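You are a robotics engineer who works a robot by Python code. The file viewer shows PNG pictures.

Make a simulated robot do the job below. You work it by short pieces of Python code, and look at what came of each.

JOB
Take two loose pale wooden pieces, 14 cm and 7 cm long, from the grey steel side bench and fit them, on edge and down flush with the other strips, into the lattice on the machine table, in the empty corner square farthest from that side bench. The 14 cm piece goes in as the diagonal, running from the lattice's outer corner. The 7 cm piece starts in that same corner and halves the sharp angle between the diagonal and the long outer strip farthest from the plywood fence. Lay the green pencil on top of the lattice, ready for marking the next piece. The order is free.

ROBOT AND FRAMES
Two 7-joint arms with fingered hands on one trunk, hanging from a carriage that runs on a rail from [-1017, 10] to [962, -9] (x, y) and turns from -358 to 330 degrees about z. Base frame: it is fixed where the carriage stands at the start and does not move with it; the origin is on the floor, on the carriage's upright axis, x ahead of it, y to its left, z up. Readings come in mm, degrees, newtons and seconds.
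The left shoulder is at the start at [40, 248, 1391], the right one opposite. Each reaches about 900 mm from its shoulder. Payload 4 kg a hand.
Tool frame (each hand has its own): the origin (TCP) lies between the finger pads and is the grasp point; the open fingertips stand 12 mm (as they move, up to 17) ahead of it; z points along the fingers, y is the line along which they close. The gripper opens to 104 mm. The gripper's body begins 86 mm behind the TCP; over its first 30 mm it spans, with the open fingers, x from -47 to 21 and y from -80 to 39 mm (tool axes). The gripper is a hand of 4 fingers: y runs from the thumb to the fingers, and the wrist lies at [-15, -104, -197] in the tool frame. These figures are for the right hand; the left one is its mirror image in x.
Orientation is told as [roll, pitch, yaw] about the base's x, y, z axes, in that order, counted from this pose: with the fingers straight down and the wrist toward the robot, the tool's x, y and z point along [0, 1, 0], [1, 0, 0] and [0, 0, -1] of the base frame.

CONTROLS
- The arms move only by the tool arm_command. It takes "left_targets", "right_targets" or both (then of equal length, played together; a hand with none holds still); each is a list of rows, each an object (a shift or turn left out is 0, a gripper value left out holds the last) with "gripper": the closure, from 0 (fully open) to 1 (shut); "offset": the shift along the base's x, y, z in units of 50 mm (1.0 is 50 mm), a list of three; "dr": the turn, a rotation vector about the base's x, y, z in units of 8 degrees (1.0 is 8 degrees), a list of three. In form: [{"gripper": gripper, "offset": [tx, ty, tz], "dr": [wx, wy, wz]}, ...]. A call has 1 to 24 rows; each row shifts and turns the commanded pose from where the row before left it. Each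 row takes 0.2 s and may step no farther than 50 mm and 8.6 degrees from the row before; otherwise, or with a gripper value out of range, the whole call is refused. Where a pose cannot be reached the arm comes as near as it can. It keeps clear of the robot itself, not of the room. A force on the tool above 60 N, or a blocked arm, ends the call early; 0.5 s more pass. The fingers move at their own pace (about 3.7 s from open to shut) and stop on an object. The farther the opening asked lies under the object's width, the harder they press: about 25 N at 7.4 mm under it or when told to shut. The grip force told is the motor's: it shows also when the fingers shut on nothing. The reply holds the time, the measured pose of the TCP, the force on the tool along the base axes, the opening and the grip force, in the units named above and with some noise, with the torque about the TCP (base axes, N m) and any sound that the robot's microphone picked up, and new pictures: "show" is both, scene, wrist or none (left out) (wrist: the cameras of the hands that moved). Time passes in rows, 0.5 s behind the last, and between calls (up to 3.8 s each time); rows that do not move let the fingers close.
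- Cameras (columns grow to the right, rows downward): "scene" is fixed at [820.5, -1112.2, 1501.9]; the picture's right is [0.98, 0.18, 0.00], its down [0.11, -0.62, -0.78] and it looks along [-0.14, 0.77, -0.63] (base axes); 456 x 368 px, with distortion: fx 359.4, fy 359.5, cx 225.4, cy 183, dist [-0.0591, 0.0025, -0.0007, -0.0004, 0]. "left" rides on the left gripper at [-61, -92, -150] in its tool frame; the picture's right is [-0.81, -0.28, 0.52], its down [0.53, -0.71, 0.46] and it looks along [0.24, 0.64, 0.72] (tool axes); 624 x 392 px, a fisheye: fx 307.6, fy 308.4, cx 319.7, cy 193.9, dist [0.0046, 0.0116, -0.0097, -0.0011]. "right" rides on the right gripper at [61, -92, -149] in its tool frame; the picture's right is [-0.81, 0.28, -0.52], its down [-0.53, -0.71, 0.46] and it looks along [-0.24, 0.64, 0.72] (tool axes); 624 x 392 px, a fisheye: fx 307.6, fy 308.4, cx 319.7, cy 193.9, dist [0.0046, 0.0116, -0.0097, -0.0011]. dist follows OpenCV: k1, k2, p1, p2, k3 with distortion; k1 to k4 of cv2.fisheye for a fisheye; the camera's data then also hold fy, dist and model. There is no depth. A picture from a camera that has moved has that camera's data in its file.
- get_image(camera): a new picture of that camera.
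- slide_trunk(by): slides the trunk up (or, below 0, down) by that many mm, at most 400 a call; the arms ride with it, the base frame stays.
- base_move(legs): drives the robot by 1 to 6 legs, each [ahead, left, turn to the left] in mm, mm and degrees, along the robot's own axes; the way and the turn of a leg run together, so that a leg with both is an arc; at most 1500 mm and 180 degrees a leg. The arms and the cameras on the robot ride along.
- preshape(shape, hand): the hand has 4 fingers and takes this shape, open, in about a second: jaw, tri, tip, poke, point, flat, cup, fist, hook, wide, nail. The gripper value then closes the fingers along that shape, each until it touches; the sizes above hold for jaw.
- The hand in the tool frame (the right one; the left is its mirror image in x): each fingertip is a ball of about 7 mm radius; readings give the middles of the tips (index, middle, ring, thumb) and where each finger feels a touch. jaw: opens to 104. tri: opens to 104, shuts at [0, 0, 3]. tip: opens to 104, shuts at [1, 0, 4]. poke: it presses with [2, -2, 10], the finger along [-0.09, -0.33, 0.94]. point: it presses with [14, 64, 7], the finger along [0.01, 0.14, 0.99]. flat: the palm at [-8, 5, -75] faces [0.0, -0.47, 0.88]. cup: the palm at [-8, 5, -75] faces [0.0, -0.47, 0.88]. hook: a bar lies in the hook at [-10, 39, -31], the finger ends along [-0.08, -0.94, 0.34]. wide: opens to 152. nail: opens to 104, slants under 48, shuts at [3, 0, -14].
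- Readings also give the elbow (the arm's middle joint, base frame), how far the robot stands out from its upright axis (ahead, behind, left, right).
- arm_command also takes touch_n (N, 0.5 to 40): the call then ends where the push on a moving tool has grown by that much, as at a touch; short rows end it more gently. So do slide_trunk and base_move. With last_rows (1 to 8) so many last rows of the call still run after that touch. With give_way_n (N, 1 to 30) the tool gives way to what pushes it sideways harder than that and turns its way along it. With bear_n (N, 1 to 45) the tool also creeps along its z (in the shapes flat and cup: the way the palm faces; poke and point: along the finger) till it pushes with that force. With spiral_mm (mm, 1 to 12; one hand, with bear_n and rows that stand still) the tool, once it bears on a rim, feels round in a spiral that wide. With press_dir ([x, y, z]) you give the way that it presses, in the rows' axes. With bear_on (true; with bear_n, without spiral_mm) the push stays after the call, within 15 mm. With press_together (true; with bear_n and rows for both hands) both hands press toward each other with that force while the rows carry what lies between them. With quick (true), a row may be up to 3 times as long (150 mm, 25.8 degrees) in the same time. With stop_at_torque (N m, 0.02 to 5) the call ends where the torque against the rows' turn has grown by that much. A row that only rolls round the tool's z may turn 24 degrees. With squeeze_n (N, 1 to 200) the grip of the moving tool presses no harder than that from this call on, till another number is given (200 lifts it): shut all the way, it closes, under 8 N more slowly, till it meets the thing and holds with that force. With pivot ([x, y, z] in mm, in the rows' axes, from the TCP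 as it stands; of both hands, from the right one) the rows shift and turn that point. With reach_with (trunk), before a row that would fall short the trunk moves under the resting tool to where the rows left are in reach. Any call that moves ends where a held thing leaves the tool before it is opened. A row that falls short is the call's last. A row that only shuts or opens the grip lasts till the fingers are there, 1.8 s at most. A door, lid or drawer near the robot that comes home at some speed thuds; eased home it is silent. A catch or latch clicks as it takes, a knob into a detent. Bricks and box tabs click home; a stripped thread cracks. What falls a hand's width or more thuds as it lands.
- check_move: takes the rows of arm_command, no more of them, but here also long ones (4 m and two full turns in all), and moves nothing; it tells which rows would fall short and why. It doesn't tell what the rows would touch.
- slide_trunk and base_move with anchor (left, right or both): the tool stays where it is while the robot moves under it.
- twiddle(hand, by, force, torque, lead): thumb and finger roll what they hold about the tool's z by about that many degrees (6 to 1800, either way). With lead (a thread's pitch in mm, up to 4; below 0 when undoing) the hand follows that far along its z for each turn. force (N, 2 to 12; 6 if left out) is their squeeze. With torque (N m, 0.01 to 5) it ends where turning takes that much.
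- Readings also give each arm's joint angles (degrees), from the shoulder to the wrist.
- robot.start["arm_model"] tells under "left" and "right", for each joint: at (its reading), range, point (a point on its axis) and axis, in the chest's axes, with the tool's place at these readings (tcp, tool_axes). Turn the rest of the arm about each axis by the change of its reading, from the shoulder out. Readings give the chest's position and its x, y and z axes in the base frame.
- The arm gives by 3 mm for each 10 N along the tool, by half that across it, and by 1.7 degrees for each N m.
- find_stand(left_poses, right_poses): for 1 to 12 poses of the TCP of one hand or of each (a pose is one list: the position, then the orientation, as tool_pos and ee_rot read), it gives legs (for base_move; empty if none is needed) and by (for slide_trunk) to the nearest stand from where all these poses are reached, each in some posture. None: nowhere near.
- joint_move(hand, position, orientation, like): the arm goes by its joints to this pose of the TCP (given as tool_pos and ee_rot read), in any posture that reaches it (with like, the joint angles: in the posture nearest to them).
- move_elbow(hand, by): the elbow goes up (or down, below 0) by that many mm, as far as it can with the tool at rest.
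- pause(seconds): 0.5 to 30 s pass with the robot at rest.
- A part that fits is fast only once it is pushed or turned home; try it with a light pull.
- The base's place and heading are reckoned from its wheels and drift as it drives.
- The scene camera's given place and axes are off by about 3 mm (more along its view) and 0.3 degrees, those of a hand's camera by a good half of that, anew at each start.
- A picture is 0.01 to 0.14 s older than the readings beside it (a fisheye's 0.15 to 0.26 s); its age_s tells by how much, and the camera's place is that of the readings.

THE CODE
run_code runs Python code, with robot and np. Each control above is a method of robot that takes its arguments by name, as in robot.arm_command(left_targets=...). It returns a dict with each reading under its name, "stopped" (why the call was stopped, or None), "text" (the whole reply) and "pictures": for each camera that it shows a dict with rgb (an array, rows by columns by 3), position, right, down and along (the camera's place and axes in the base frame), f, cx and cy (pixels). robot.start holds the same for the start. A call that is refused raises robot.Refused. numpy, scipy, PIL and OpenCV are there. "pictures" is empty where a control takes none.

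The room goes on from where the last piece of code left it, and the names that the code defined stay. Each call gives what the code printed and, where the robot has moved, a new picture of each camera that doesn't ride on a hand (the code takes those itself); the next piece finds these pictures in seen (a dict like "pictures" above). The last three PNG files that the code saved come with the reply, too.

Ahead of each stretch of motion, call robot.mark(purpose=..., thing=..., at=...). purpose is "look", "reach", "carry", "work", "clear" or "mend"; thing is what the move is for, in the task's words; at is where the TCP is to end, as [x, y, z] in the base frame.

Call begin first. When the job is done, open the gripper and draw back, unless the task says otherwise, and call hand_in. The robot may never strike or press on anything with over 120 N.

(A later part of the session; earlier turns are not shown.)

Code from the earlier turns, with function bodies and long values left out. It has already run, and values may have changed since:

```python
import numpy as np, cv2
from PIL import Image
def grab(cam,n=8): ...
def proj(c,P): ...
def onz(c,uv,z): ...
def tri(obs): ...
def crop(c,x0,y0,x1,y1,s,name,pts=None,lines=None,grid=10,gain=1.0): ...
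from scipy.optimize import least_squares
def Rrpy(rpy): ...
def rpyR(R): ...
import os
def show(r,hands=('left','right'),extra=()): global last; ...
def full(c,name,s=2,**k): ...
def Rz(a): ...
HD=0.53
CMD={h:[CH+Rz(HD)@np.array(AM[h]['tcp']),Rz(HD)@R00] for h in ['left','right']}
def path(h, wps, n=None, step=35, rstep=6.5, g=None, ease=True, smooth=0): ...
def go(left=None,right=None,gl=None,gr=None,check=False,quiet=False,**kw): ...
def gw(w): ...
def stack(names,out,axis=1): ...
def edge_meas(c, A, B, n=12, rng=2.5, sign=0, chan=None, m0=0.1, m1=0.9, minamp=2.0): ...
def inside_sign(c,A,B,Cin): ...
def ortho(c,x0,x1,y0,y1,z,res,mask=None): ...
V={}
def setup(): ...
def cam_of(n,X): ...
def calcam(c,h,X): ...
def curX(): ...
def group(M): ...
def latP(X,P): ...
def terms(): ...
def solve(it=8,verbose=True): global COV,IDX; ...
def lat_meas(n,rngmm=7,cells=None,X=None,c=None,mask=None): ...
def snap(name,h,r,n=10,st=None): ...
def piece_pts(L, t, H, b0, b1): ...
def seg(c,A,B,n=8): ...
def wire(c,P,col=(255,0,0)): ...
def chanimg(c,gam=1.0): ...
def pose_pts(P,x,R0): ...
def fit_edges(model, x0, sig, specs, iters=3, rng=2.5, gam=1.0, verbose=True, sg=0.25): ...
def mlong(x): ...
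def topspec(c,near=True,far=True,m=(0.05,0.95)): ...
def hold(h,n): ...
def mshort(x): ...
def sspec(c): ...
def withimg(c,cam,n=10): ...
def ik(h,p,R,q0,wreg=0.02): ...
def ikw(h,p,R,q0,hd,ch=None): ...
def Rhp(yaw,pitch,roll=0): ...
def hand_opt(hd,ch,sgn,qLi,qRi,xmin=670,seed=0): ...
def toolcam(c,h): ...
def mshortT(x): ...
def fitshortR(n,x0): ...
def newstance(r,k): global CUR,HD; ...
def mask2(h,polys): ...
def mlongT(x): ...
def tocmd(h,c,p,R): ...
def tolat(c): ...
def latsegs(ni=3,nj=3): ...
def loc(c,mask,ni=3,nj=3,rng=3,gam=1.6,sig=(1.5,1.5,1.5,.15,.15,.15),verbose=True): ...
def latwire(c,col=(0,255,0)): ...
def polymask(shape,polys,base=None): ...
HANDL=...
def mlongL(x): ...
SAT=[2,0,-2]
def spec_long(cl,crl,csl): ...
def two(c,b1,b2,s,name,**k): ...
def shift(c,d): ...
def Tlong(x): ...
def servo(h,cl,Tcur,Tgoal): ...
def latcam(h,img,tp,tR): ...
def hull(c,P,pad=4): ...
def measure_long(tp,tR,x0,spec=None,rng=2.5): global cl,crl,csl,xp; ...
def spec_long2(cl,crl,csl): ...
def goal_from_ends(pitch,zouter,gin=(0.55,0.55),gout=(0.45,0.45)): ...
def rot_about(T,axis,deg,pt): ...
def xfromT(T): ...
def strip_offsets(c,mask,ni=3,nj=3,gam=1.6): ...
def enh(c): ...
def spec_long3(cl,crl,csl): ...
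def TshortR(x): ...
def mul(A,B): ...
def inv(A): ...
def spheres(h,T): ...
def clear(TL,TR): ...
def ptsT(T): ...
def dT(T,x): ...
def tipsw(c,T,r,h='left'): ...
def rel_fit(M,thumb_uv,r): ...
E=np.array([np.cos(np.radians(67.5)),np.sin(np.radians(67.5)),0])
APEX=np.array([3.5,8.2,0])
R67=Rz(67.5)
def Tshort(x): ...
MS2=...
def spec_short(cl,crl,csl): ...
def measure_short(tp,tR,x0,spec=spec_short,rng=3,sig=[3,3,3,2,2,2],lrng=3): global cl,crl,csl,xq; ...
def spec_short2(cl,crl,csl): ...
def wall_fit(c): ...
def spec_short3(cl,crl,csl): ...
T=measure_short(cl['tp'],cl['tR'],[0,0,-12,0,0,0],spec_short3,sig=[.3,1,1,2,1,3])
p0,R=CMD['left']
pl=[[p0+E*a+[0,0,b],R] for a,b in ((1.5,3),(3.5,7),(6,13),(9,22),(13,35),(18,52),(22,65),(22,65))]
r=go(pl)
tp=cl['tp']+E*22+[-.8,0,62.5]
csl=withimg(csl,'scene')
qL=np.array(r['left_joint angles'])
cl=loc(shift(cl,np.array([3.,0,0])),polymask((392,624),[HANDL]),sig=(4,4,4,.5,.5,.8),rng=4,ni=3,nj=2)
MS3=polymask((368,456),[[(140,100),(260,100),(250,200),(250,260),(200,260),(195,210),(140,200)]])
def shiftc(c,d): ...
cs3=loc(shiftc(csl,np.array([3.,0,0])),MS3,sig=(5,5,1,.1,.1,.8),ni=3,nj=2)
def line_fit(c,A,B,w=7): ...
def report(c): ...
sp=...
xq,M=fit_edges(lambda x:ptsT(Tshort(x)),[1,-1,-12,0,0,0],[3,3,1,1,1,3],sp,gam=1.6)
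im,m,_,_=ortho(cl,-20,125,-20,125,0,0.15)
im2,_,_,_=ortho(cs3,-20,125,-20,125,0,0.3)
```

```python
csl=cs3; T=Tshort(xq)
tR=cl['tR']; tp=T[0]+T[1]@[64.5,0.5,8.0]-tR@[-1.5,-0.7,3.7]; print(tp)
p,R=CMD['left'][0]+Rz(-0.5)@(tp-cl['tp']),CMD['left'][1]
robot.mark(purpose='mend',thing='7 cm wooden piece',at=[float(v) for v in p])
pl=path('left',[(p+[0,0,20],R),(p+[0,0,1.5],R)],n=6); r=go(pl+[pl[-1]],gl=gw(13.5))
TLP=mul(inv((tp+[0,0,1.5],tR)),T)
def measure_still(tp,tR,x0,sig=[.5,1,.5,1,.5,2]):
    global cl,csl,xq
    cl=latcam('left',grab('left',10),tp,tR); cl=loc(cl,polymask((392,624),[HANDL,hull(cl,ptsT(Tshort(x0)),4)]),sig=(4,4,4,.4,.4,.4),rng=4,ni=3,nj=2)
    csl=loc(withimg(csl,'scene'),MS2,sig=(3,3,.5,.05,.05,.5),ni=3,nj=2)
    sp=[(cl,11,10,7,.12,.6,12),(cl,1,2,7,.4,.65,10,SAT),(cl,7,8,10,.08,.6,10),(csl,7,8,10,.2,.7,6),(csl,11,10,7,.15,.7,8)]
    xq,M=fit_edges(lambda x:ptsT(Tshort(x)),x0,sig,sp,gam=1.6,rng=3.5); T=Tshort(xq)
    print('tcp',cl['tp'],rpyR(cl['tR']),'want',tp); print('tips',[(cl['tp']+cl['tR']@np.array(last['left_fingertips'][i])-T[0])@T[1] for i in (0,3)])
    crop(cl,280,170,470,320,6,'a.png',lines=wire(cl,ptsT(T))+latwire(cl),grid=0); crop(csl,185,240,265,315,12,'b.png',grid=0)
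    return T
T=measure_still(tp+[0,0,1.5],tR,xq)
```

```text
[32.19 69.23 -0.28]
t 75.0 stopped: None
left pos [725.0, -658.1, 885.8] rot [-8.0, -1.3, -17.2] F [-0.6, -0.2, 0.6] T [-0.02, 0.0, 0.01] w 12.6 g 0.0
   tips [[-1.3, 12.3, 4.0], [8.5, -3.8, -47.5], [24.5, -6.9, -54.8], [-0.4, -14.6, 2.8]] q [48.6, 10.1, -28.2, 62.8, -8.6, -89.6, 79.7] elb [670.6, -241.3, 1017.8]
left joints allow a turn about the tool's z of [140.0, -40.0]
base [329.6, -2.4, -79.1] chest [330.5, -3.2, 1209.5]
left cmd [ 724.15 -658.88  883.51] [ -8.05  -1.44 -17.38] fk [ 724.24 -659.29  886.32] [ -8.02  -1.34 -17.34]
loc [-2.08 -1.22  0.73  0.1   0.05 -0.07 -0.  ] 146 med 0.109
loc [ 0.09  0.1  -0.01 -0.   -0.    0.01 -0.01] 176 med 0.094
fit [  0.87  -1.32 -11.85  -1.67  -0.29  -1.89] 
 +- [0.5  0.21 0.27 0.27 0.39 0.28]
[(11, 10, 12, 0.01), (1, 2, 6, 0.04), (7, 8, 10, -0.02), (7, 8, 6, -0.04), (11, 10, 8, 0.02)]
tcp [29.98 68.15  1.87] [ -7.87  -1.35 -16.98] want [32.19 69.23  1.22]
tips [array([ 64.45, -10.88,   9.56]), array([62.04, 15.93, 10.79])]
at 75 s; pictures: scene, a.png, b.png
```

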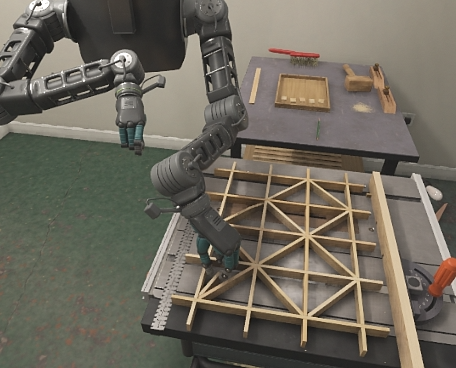

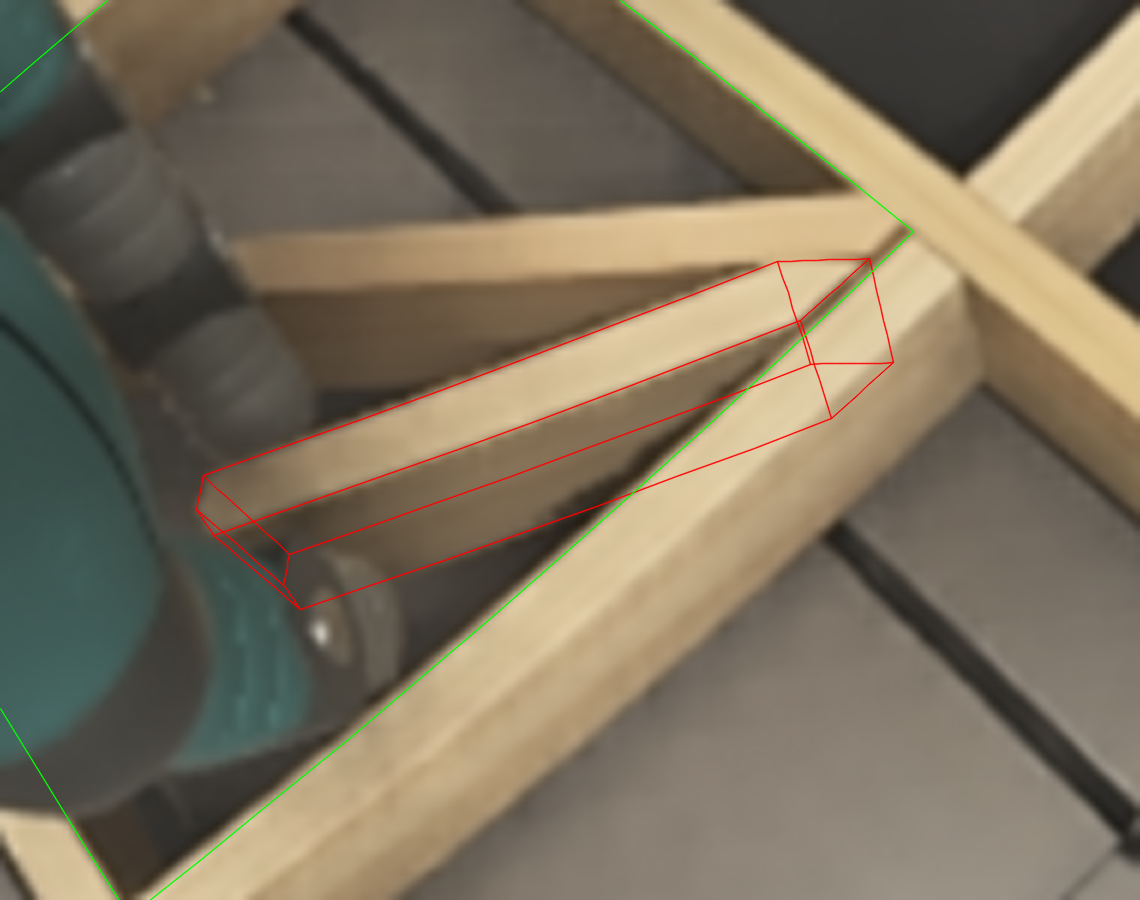

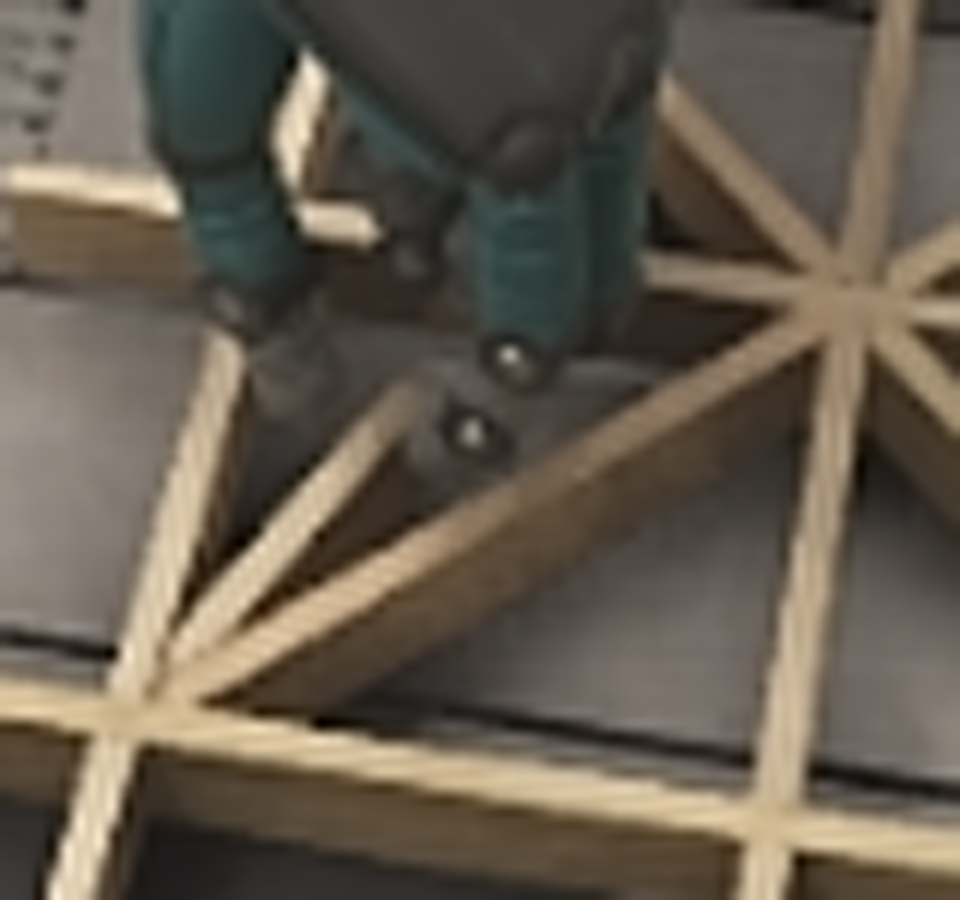

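```python
p0,R=CMD['left']
pl=[[p0+[0,0,-1.5],R],[p0+[0,0,-3],R],[p0+[0,0,-3],R],[p0+[0,0,-3],R]]
r=go(pl,gl=[None,None,1.0,1.0],squeeze_n=6)
T=measure_still(cl['tp']+[0,0,-3],cl['tR'],[0.87,-1.1,-12,0,0,-0.5],sig=[.5,1,.5,3,1,3])
```

```text
t 76.8 stopped: None
left pos [726.2, -658.1, 881.7] rot [-8.0, -1.3, -17.2] F [-0.1, 0.0, 0.1] T [0.02, 0.0, 0.01] w 0.0 g 6.4
   tips [[-1.5, 8.9, 4.7], [8.6, -3.6, -52.9], [24.8, -7.0, -61.1], [-0.3, -8.9, 2.2]] q [48.4, 10.1, -28.2, 62.4, -8.6, -89.2, 79.9] elb [670.6, -241.3, 1017.8]
left_mean force [0.09, 0.15, -0.19]
left_touch [[-1.3, 4.2, 4.9], None, None, [-1.0, -2.9, 4.4]]
right_mean force [-0.29, -0.14, -0.09]
left joints allow a turn about the tool's z of [140.0, -40.0]
base [329.6, -2.4, -79.1] chest [330.5, -3.2, 1209.5]
left cmd [ 724.15 -658.88  880.51] [ -8.05  -1.44 -17.38] fk [ 725.11 -658.75  881.83] [ -7.93  -1.23 -17.23]
loc [ 0.35  0.36 -1.1  -0.04 -0.06  0.03  0.01] 146 med 0.101
loc [-0.09  0.02 -0.02 -0.   -0.   -0.01 -0.01] 178 med 0.094
fit [  0.88  -0.13 -12.15   0.81  -0.45  -1.42] 
 +- [0.5  0.25 0.34 0.35 0.54 0.35]
[(11, 10, 12, 0.03), (1, 2, 3, -0.03), (7, 8, 10, -0.03), (7, 8, 6, -0.03), (11, 10, 8, 0.04)]
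tcp [30.49 68.45 -2.13] [ -7.9   -1.42 -16.95] want [29.98 68.15 -1.13]
tips [array([64.16, -9.25,  5.42]), array([63.53,  8.68,  7.04])]
at 77 s; pictures: scene, a.png, b.png
```

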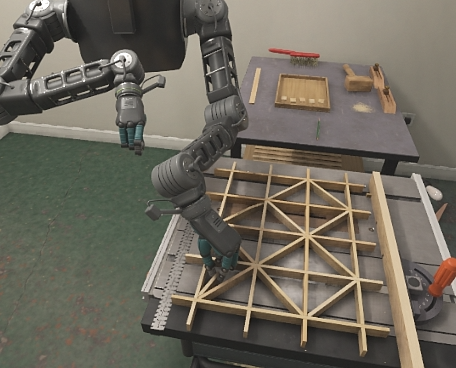

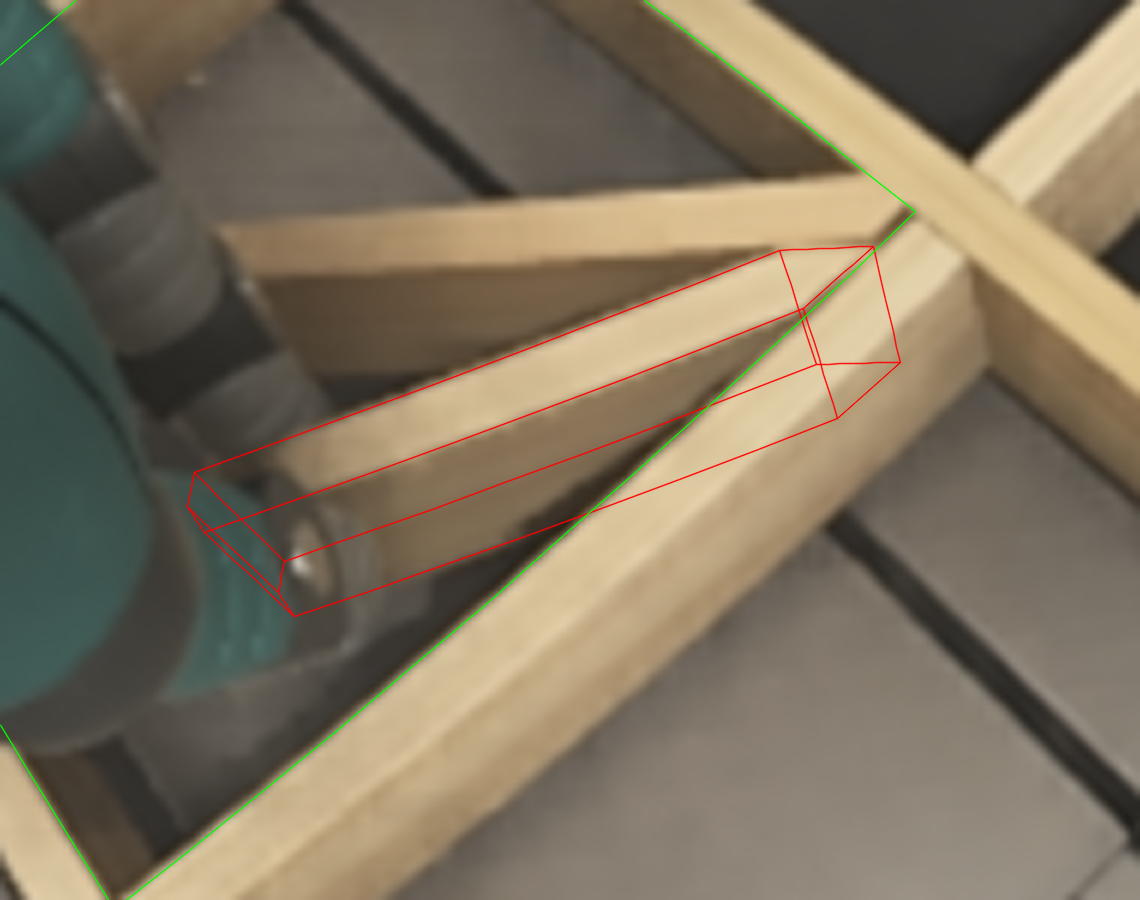

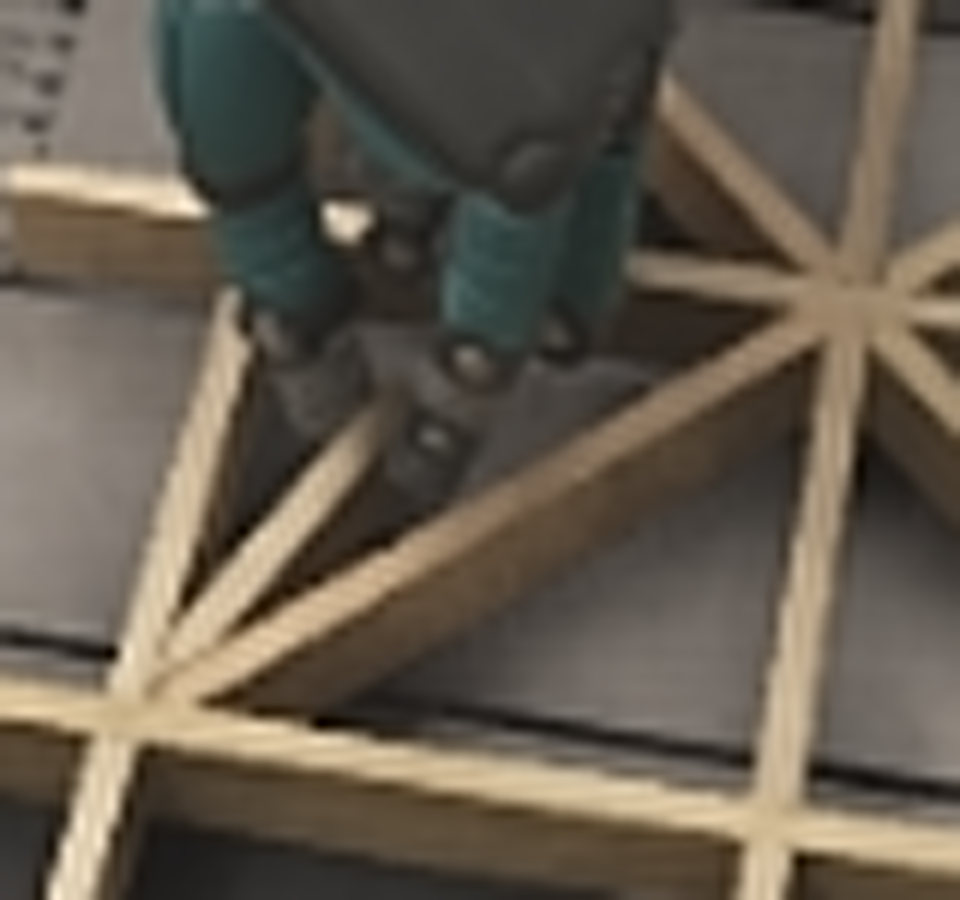

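```python
p0,R=CMD['left']; d=R67@np.array([-1.1,1.3,0])
pl=path('left',[(p0+d,Rz(1.3)@R)],n=3,ease=False); r=go(pl+[pl[-1]]*2)
TLP=mul(inv((cl['tp'],cl['tR'])),T)
T=measure_still(cl['tp']+d,Rz(1.3)@cl['tR'],[0,-0.4,-12,0,0,0],sig=[.5,1,.5,3,1,3])
Tk=mul((cl['tp'],cl['tR']),TLP); print('by the hand',R67.T@(Tk[0]-APEX))
crop(cl,380,175,460,245,14,'c.png',grid=0)
```

```text
t 77.9 stopped: None
left pos [724.9, -658.6, 883.1] rot [-7.9, -1.2, -16.0] F [0.0, -0.4, 0.4] T [0.0, 0.0, 0.02] w 0.0 g 5.9
   tips [[-0.9, 9.0, 4.4], [8.5, -2.2, -58.6], [24.9, -4.4, -64.9], [-0.3, -8.9, 2.2]] q [48.8, 9.6, -28.3, 61.8, -9.2, -89.9, 80.9] elb [672.7, -239.5, 1019.3]
left_mean force [-0.11, 0.3, 0.0]
left_touch [[0.5, 4.3, 4.2], None, None, [-0.8, -3.3, 4.2]]
right_mean force [0.07, 0.01, -0.12]
left joints allow a turn about the tool's z of [140.0, -40.0]
base [329.6, -2.4, -79.1] chest [330.5, -3.2, 1209.5]
left cmd [ 722.53 -659.4   880.51] [ -8.05  -1.44 -16.08] fk [ 723.61 -658.92  883.  ] [ -7.87  -1.34 -16.08]
loc [ 0.36  0.8   1.07 -0.01  0.04 -0.12  0.04] 148 med 0.099
loc [ 0.08  0.03  0.02 -0.    0.    0.01 -0.01] 177 med 0.089
fit [ -0.    -0.91 -11.88   0.93  -0.79   0.51] 
 +- [0.5  0.25 0.35 0.39 0.56 0.36]
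[(11, 10, 12, 0.02), (1, 2, 3, 0.01), (7, 8, 10, -0.02), (7, 8, 6, -0.05), (11, 10, 8, 0.03)]
tcp [29.15 68.47 -1.13] [ -7.92  -1.39 -15.77] want [28.86 67.93 -2.13]
tips [array([65.09, -9.41,  5.98]), array([64.06,  8.55,  7.36])]
by the hand [  0.36  -0.23 -11.11]
at 78 s; pictures: scene, a.png, b.png, c.png
```

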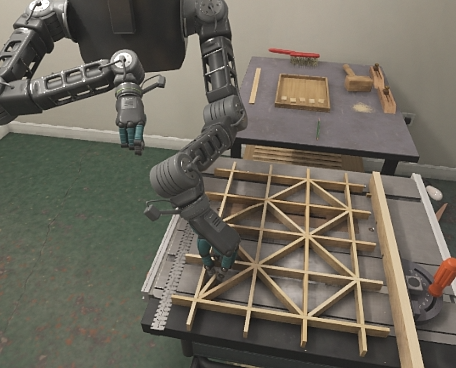

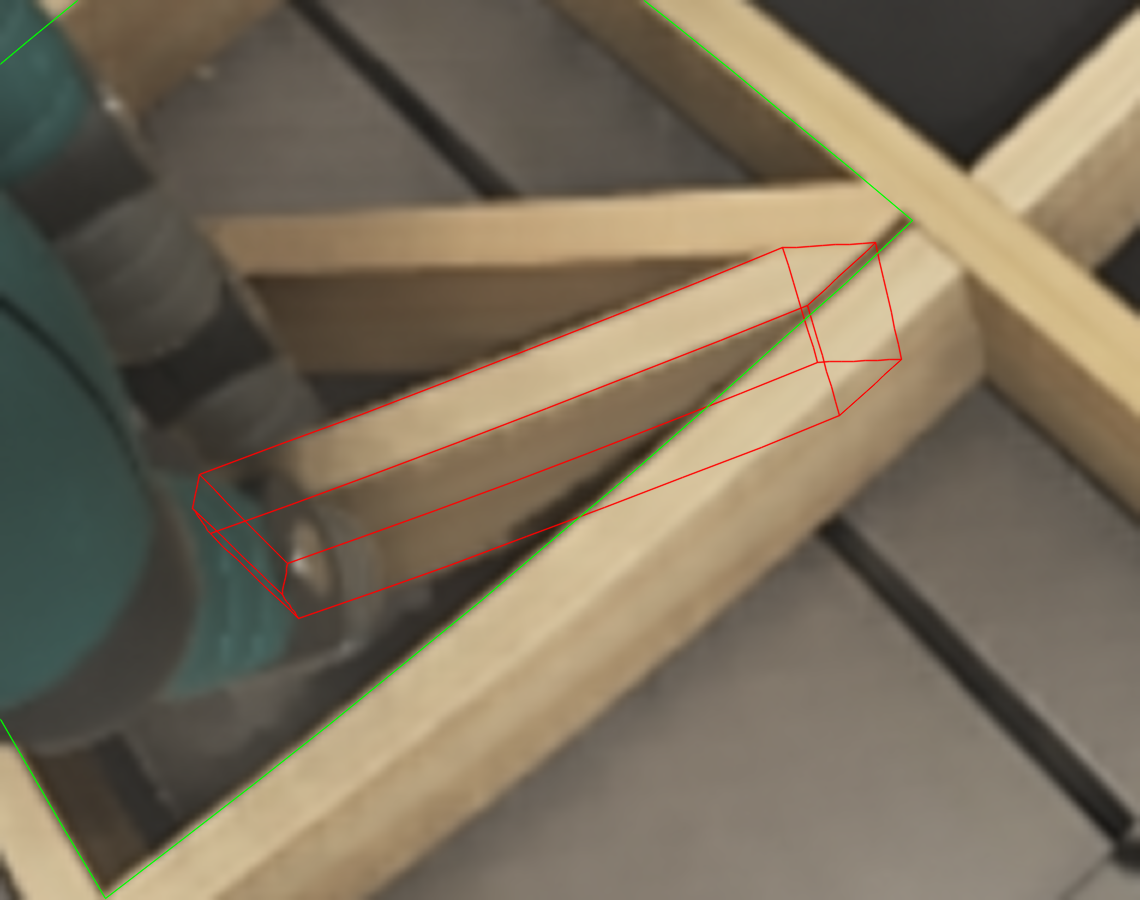

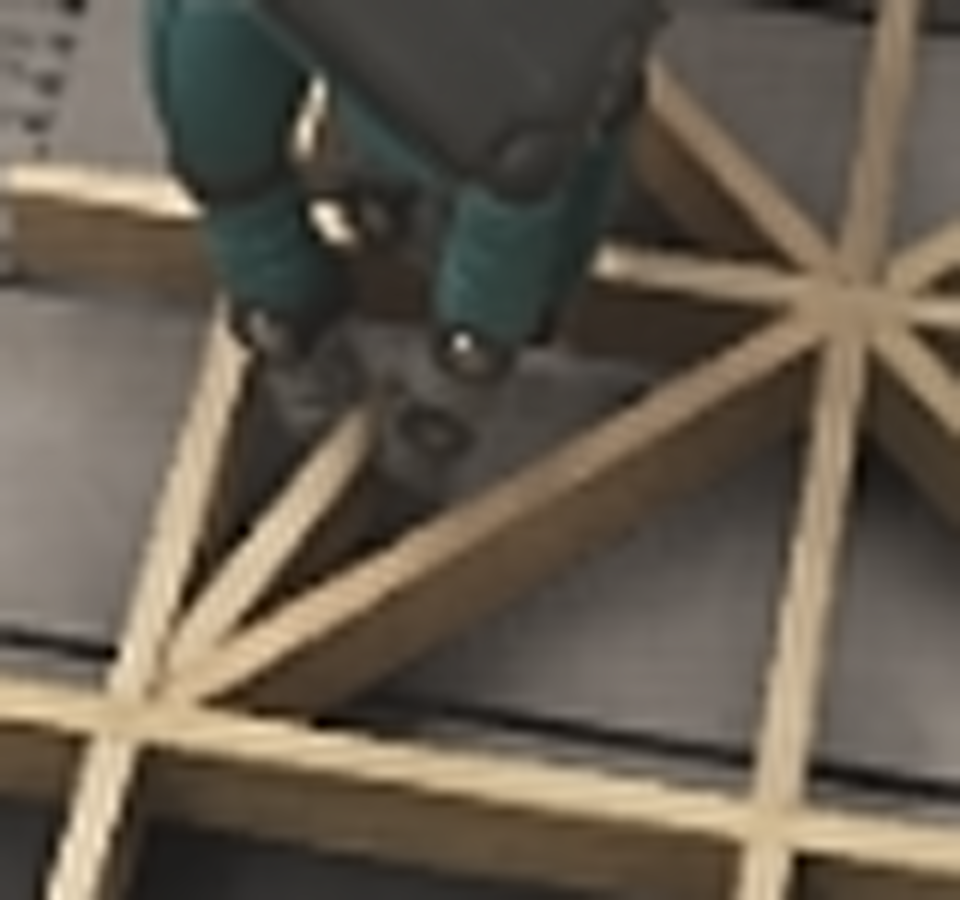

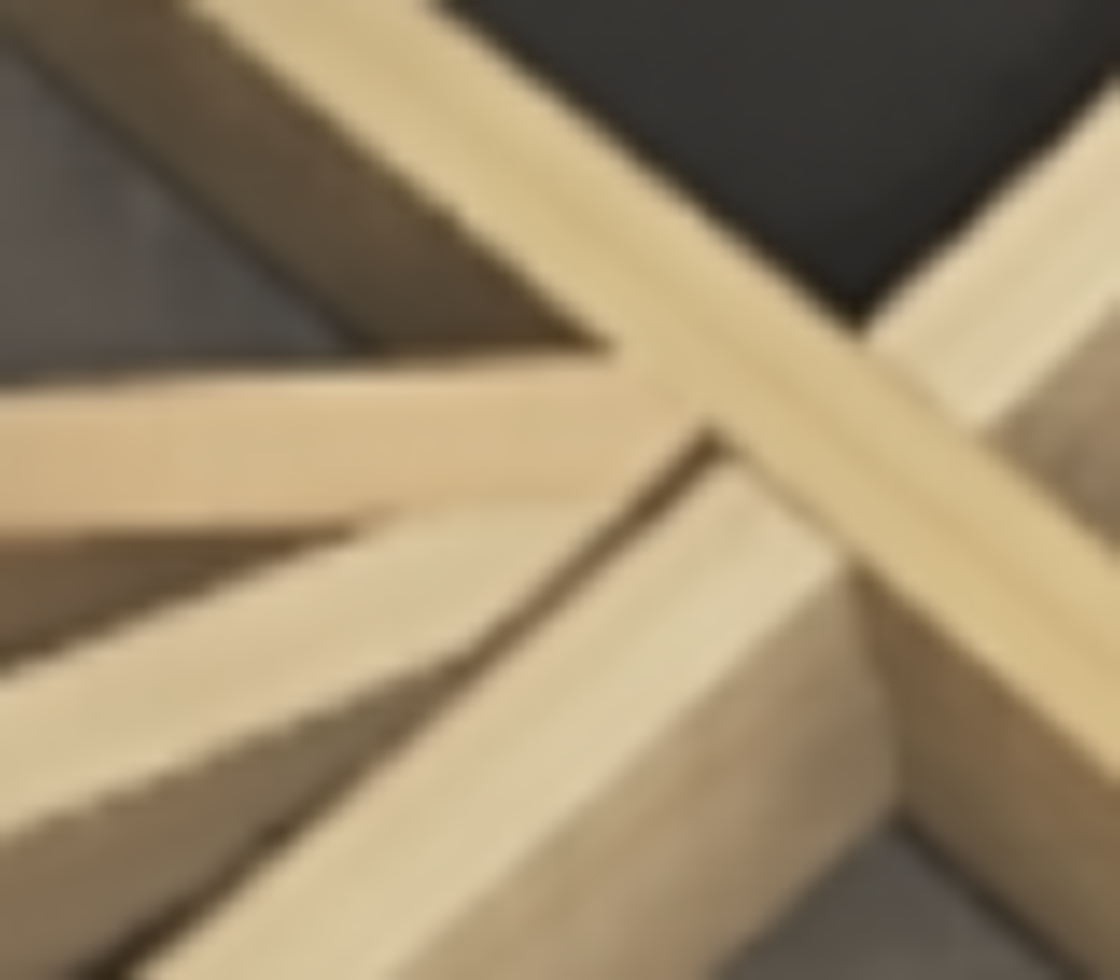

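```python
p0,R=CMD['left']; d=R67@np.array([-0.7,0,-1.6])
pl=path('left',[(p0+d,R)],n=2,ease=False); r=go(pl+[pl[-1]]*2,gl=[None,None,None,gw(13)])
T=measure_still(cl['tp']+d,cl['tR'],[0,-0.6,-12,0,0,0.3],sig=[.5,1,.5,3,1,3])
crop(cl,380,175,460,245,14,'c.png',grid=0)
```

```text
t 79.8 stopped: None
left pos [723.1, -659.5, 881.0] rot [-8.0, -1.3, -16.1] F [1.0, -0.4, 0.0] T [-0.04, -0.03, -0.01] w 12.8 g 0.0
   tips [[0.3, 14.6, 5.4], [8.6, -4.2, -50.7], [24.4, -7.5, -56.4], [-0.1, -13.6, 2.8]] q [48.8, 9.5, -28.3, 61.7, -9.2, -89.7, 81.0] elb [667.4, -242.6, 1019.5]
left_mean force [0.38, -0.1, 0.35]
left_touch [None, None, None, [-1.3, -24.7, -1.8]]
right_mean force [-0.03, -0.27, 0.18]
left joints allow a turn about the tool's z of [140.0, -30.0]
base [329.6, -2.4, -79.1] chest [330.7, -3.3, 1209.5]
left cmd [ 722.26 -660.04  878.91] [ -8.05  -1.44 -16.08] fk [ 722.57 -659.72  882.57] [ -8.03  -1.29 -16.14]
loc [ 0.39  0.09  0.26  0.05 -0.   -0.03  0.03] 144 med 0.093
loc [ 0.43  0.28 -0.22 -0.01 -0.    0.03 -0.02] 175 med 0.11
fit [  0.    -0.75 -11.97  -1.15  -0.33   0.7 ] 
 +- [0.5  0.23 0.32 0.36 0.52 0.33]
[(11, 10, 12, 0.01), (1, 2, 4, -0.16), (7, 8, 10, -0.01), (7, 8, 6, -0.04), (11, 10, 8, 0.03)]
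tcp [29.28 68.   -2.47] [ -7.88  -1.38 -15.8 ] want [28.88 67.83 -2.73]
tips [array([ 66.23, -15.75,   3.78]), array([63.24, 12.3 ,  6.31])]
at 80 s; pictures: scene, a.png, b.png, c.png
```

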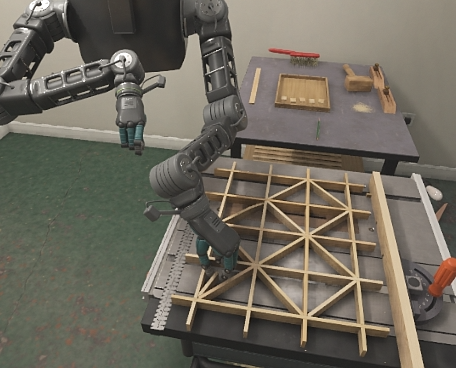

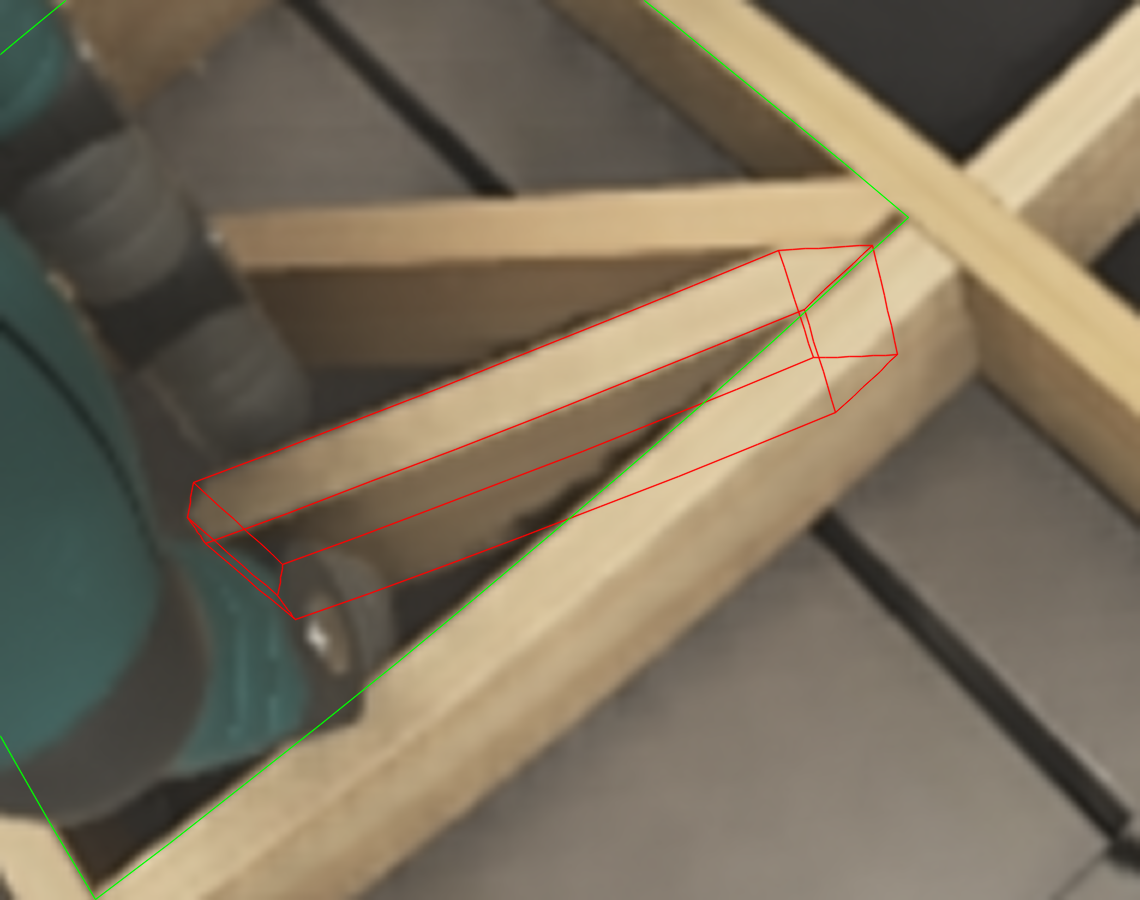

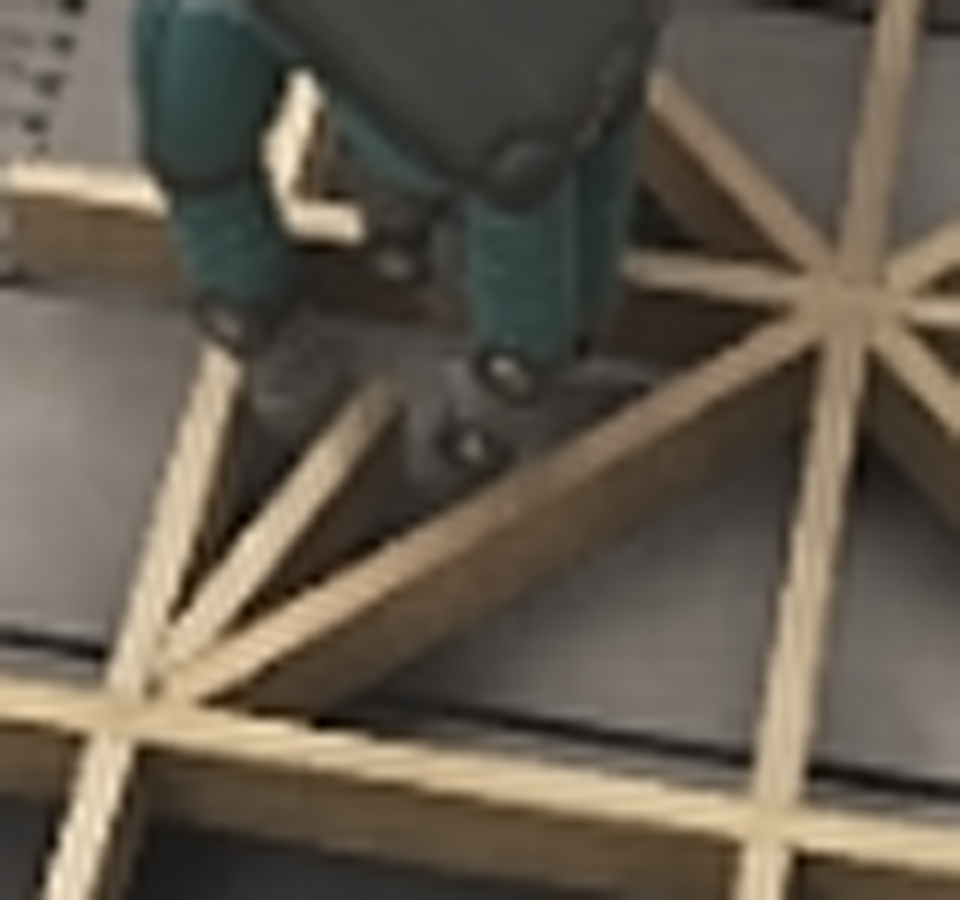

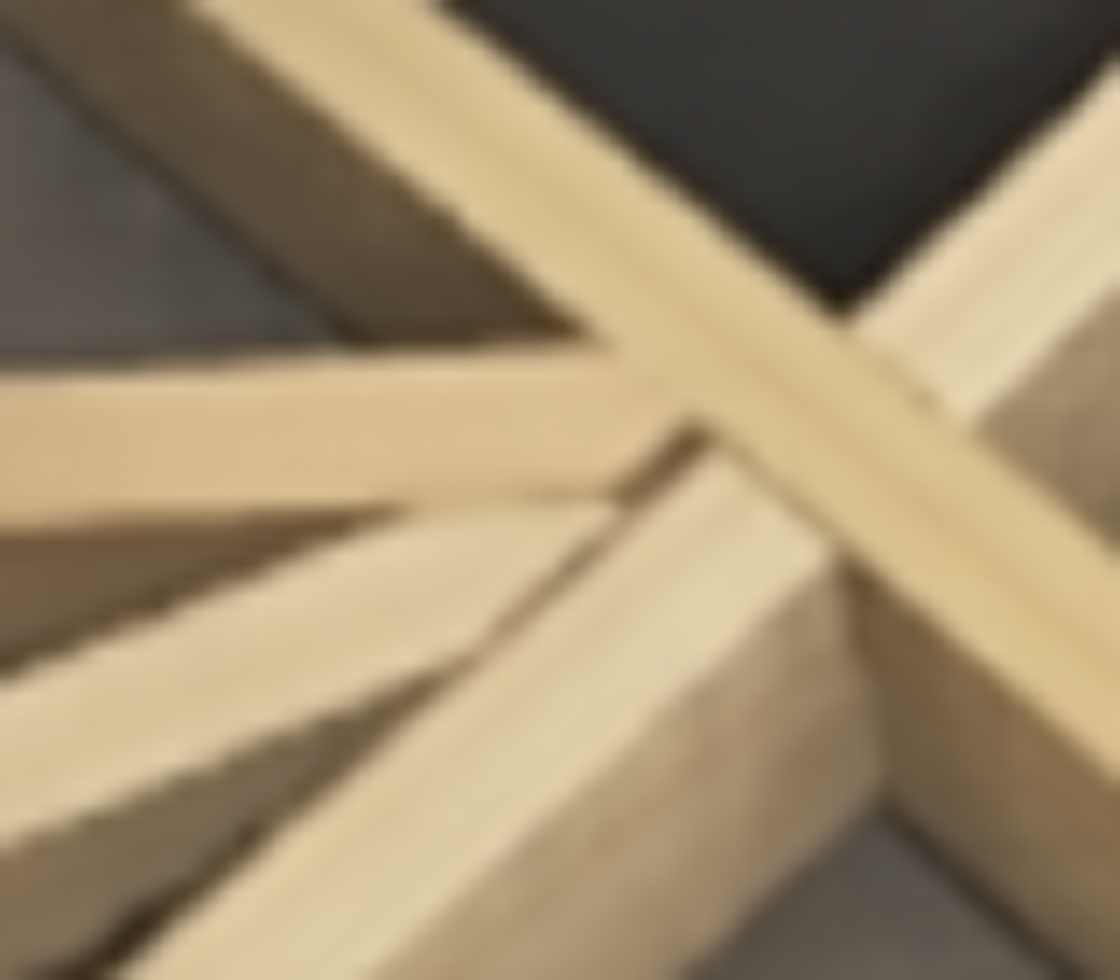

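```python
robot.mark(purpose='clear',thing='7 cm wooden piece',at=[735,-635,950])
p0,R=CMD['left']; N=R67[:,1]
pl=[[p0+E*a+[0,0,b]-N*c_,R] for a,b,c_ in ((2,2.5,0.9),(4.5,7,1.2),(8,15,1.2),(13,29,1),(19,50,1),(24,70,1),(24,70,1))]
r=go(pl)
tp=cl['tp']+E*24+[2,0,68]; cl=latcam('left',grab('left',12),tp,cl['tR']); cl=loc(cl,polymask((392,624),[HANDL]),sig=(4,4,4,.4,.4,.4),rng=4,ni=3,nj=2)
cs3=loc(withimg(csl,'scene'),MS3,sig=(5,5,1,.1,.1,.8),ni=3,nj=2); print('corner moved by',onz(csl,proj(cs3,[0,0,0]),0)); csl=cs3
def report(c):
    a=line_fit(c,[0,25,0],[0,95,0]); d=line_fit(c,[20,19.5,0],[80,80,0]); s=line_fit(c,APEX+E*16+[.3,0,0],APEX+E*66+[.3,0,0])
    print('strip %.2f diag %.2f short %.2f  angles %.2f %.2f'%(a[0],d[0],s[0],a[0]-s[0],s[0]-d[0]))
report(cl);report(cs3)
sp=[(cl,11,10,7,.15,.95,14),(cl,7,8,10,.1,.95,14),(cl,1,2,7,.5,.95,8,SAT),(cl,9,10,7,.3,.7,2),(cl,8,9,11,.3,.7,2),(cs3,7,8,10,.2,.95,8),(cs3,11,10,7,.2,.95,8),(cs3,8,10,7,.3,.7,2)]
xq,M=fit_edges(lambda x:ptsT(Tshort(x)),[0,-.6,-12,0,0,0],[3,3,1,1,1,3],sp,gam=1.6)
im,m,_,_=ortho(cl,-20,125,-20,125,0,0.15); Image.fromarray(np.clip(im,0,255).astype(np.uint8)).save('a.png')
```

```text
t 81.7 stopped: None
left pos [734.1, -638.0, 951.4] rot [-8.1, -1.3, -16.0] F [-0.7, 0.1, -0.9] T [0.01, -0.01, -0.01] w 11.6 g 0.0
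   tips [[0.3, 14.6, 5.4], [7.6, -3.8, -46.8], [24.4, -7.5, -56.4], [-0.1, -13.6, 2.8]] q [49.2, 12.5, -25.7, 72.9, -8.0, -99.3, 75.9] elb [688.8, -237.0, 1022.6]
left joints allow a turn about the tool's z of [150.0, -50.0]
base [329.6, -2.4, -79.1] chest [330.5, -3.3, 1209.5]
left cmd [ 732.37 -638.25  948.91] [ -8.05  -1.44 -16.08] fk [ 733.02 -638.39  950.55] [ -7.96  -1.28 -16.14]
loc [-1.26 -0.72  1.36 -0.02  0.03  0.09  0.05] 203 med 0.083
loc [ 0.16 -0.2   0.25  0.    0.02  0.01 -0.02] 207 med 0.085
corner moved by [ 0.16 -0.01  0.  ]
strip 89.52 diag 45.23 short 68.19  angles 21.33 22.96
strip 89.84 diag 45.41 short 68.39  angles 21.45 22.98
fit [ -0.44  -0.62 -12.01  -0.89  -0.24   0.86] 
 +- [0.17 0.2  0.43 0.26 0.52 0.23]
[(11, 10, 14, 0.09), (7, 8, 14, -0.08), (1, 2, 8, 0.02), (9, 10, 2, 0.37), (8, 9, 2, -0.14), (7, 8, 8, -0.03), (11, 10, 8, 0.06), (8, 10, 2, -0.24)]
at 82 s; pictures: scene, a.png
```

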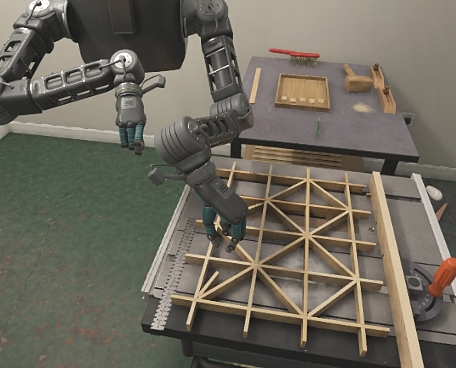

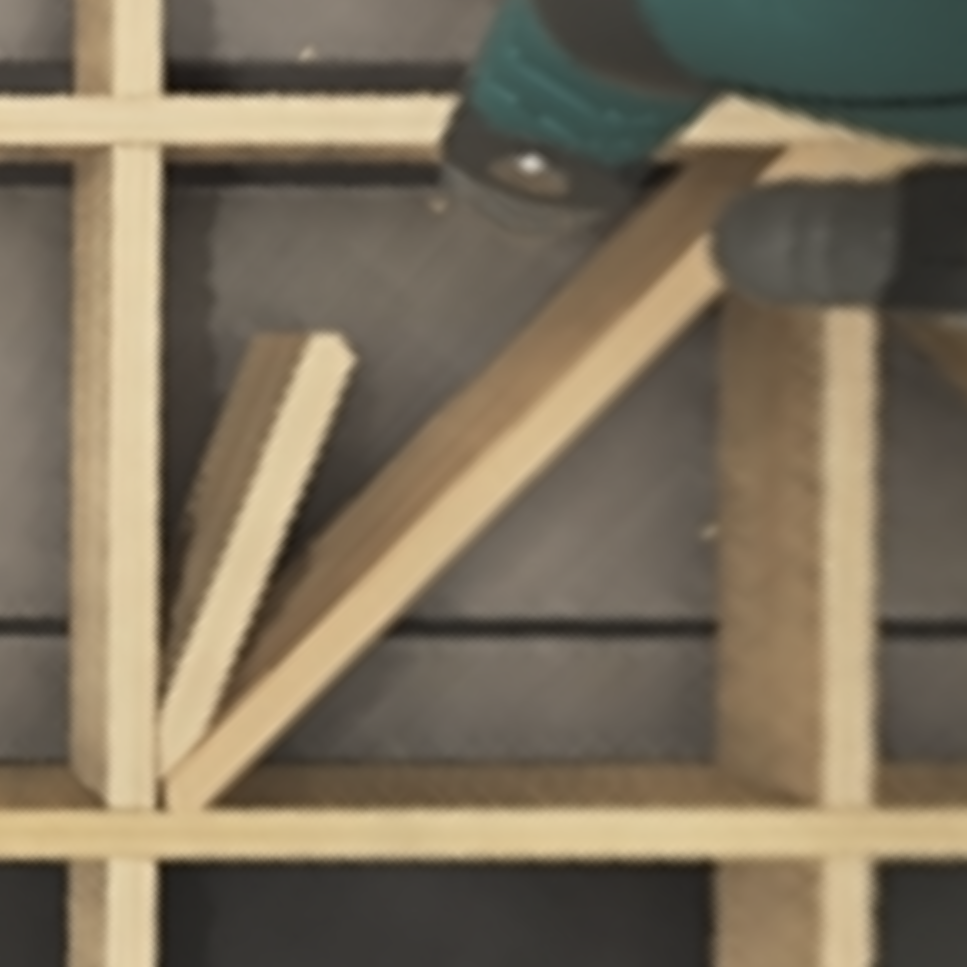

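```python
X=curX(); C={n:cam_of(n,X) for n in V}
crop(C['S0'],355,160,400,205,12,'t1.png');crop(C['L1'],455,10,500,55,12,'t2.png');stack(['t1.png','t2.png'],'a.png');os.remove('t1.png');os.remove('t2.png')
print(tri([(C['S0'],(372.3,171)),(C['L1'],(474,34)),(C['R1'],(306,118))]))
pt=tri([(C['L2'],(432,162.5)),(C['L3'],(401,92.5)),(C['R2'],(174,211.5)),(C['R3'],(193.5,158)),(C['L4'],(360,29.5))]); pe=tri([(C['L2'],(350,208)),(C['R2'],(103,154.5)),(C['R3'],(102,86)),(C['L4'],(236.3,114.3)),(C['R6'],(256,86.5))])
print(pt,pe)
cs=withimg(C['S0'],'scene'); crop(cs,290,105,345,150,14,'b.png',pts=proj(cs,[pt[0],pe[0]]))
```

```text
(array([1087.93, -269.86,  909.64]), [array([-0.14,  0.27]), array([-0.79, -2.12]), array([-1.46,  0.95])])
(array([967.39, 103.16, 764.07]), [array([ 0.66, -0.4 ]), array([-0.63,  0.47]), array([0.24, 0.43]), array([-0.05, -0.16]), array([-0.84,  0.22])]) (array([978.36, 278.54, 765.06]), [array([0.01, 0.56]), array([0.42, 0.49]), array([0.17, 0.1 ]), array([-0.03, -0.41]), array([-0.47, -1.5 ])])
at 82 s; pictures: a.png, b.png
```

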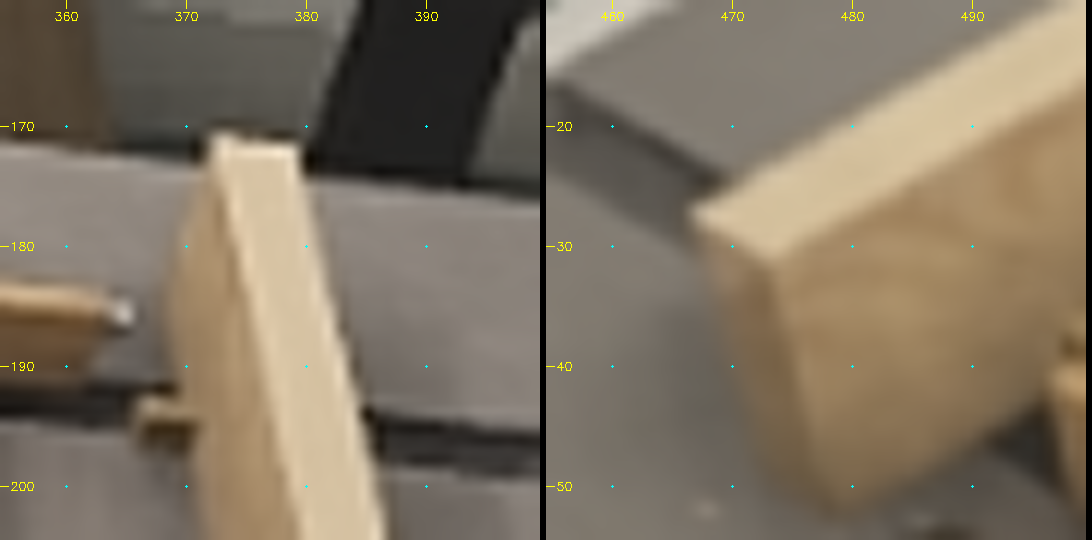

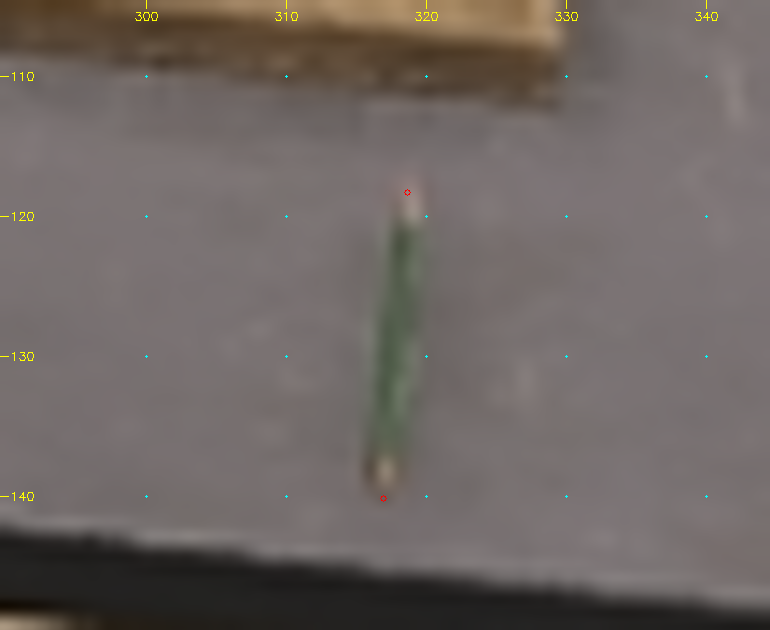

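```python
import inspect
c=withimg(C['S0'],'scene')
full(c,'sc.png')
print(CMD['left'][0], rpyR(CMD['left'][1]))
print(last['text'])
```

```text
[ 732.37 -638.25  948.91] [ -8.05  -1.44 -16.08]
time_s: 81.7
left_tool_pos: [734.1, -638.0, 951.4]
left_ee_rot: [-8.1, -1.3, -16.0]
left_contact_force: [-0.7, 0.1, -0.9]
left_torque: [0.01, -0.01, -0.01]
left_width: 11.6
left_grasp_force: 0.0
left_shape: tip
left_fingertips: [[0.3, 14.6, 5.4], [7.6, -3.8, -46.8], [24.4, -7.5, -56.4], [-0.1, -13.6, 2.8]]
left_joint angles: [49.2, 12.5, -25.7, 72.9, -8.0, -99.3, 75.9]
left_elbow: [688.8, -237.0, 1022.6]
right_tool_pos: [499.5, -445.0, 1008.2]
right_ee_rot: [-0.2, -19.7, -70.6]
right_contact_force: [-0.3, -0.9, 0.8]
right_torque: [0.02, 0.02, -0.02]
right_width: 42.4
right_grasp_force: 0.1
right_shape: nail
right_fingertips: [[1.0, 29.5, -14.4], [-8.6, -4.2, -47.0], [-25.4, -7.0, -55.8], [1.1, -28.8, -14.0]]
right_joint angles: [68.3, 15.0, -82.0, 118.9, 14.9, -98.5, 81.3]
right_elbow: [94.2, -396.1, 1095.6]
left joints allow a turn about the tool's z of: [150.0, -50.0]
trunk travel left (down, up): [-333.0, 430.0]
robot x, y, heading: [329.6, -2.4, -79.1]
stands out: [728.0, 94.0, 379.0, 368.0]
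chest position: [330.5, -3.3, 1209.5]
chest axes: [[0.1943, -0.981, 0.0], [0.981, 0.1943, 0.0], [0.0, 0.0001, 1.0]]
at 82 s; pictures: sc.png
```

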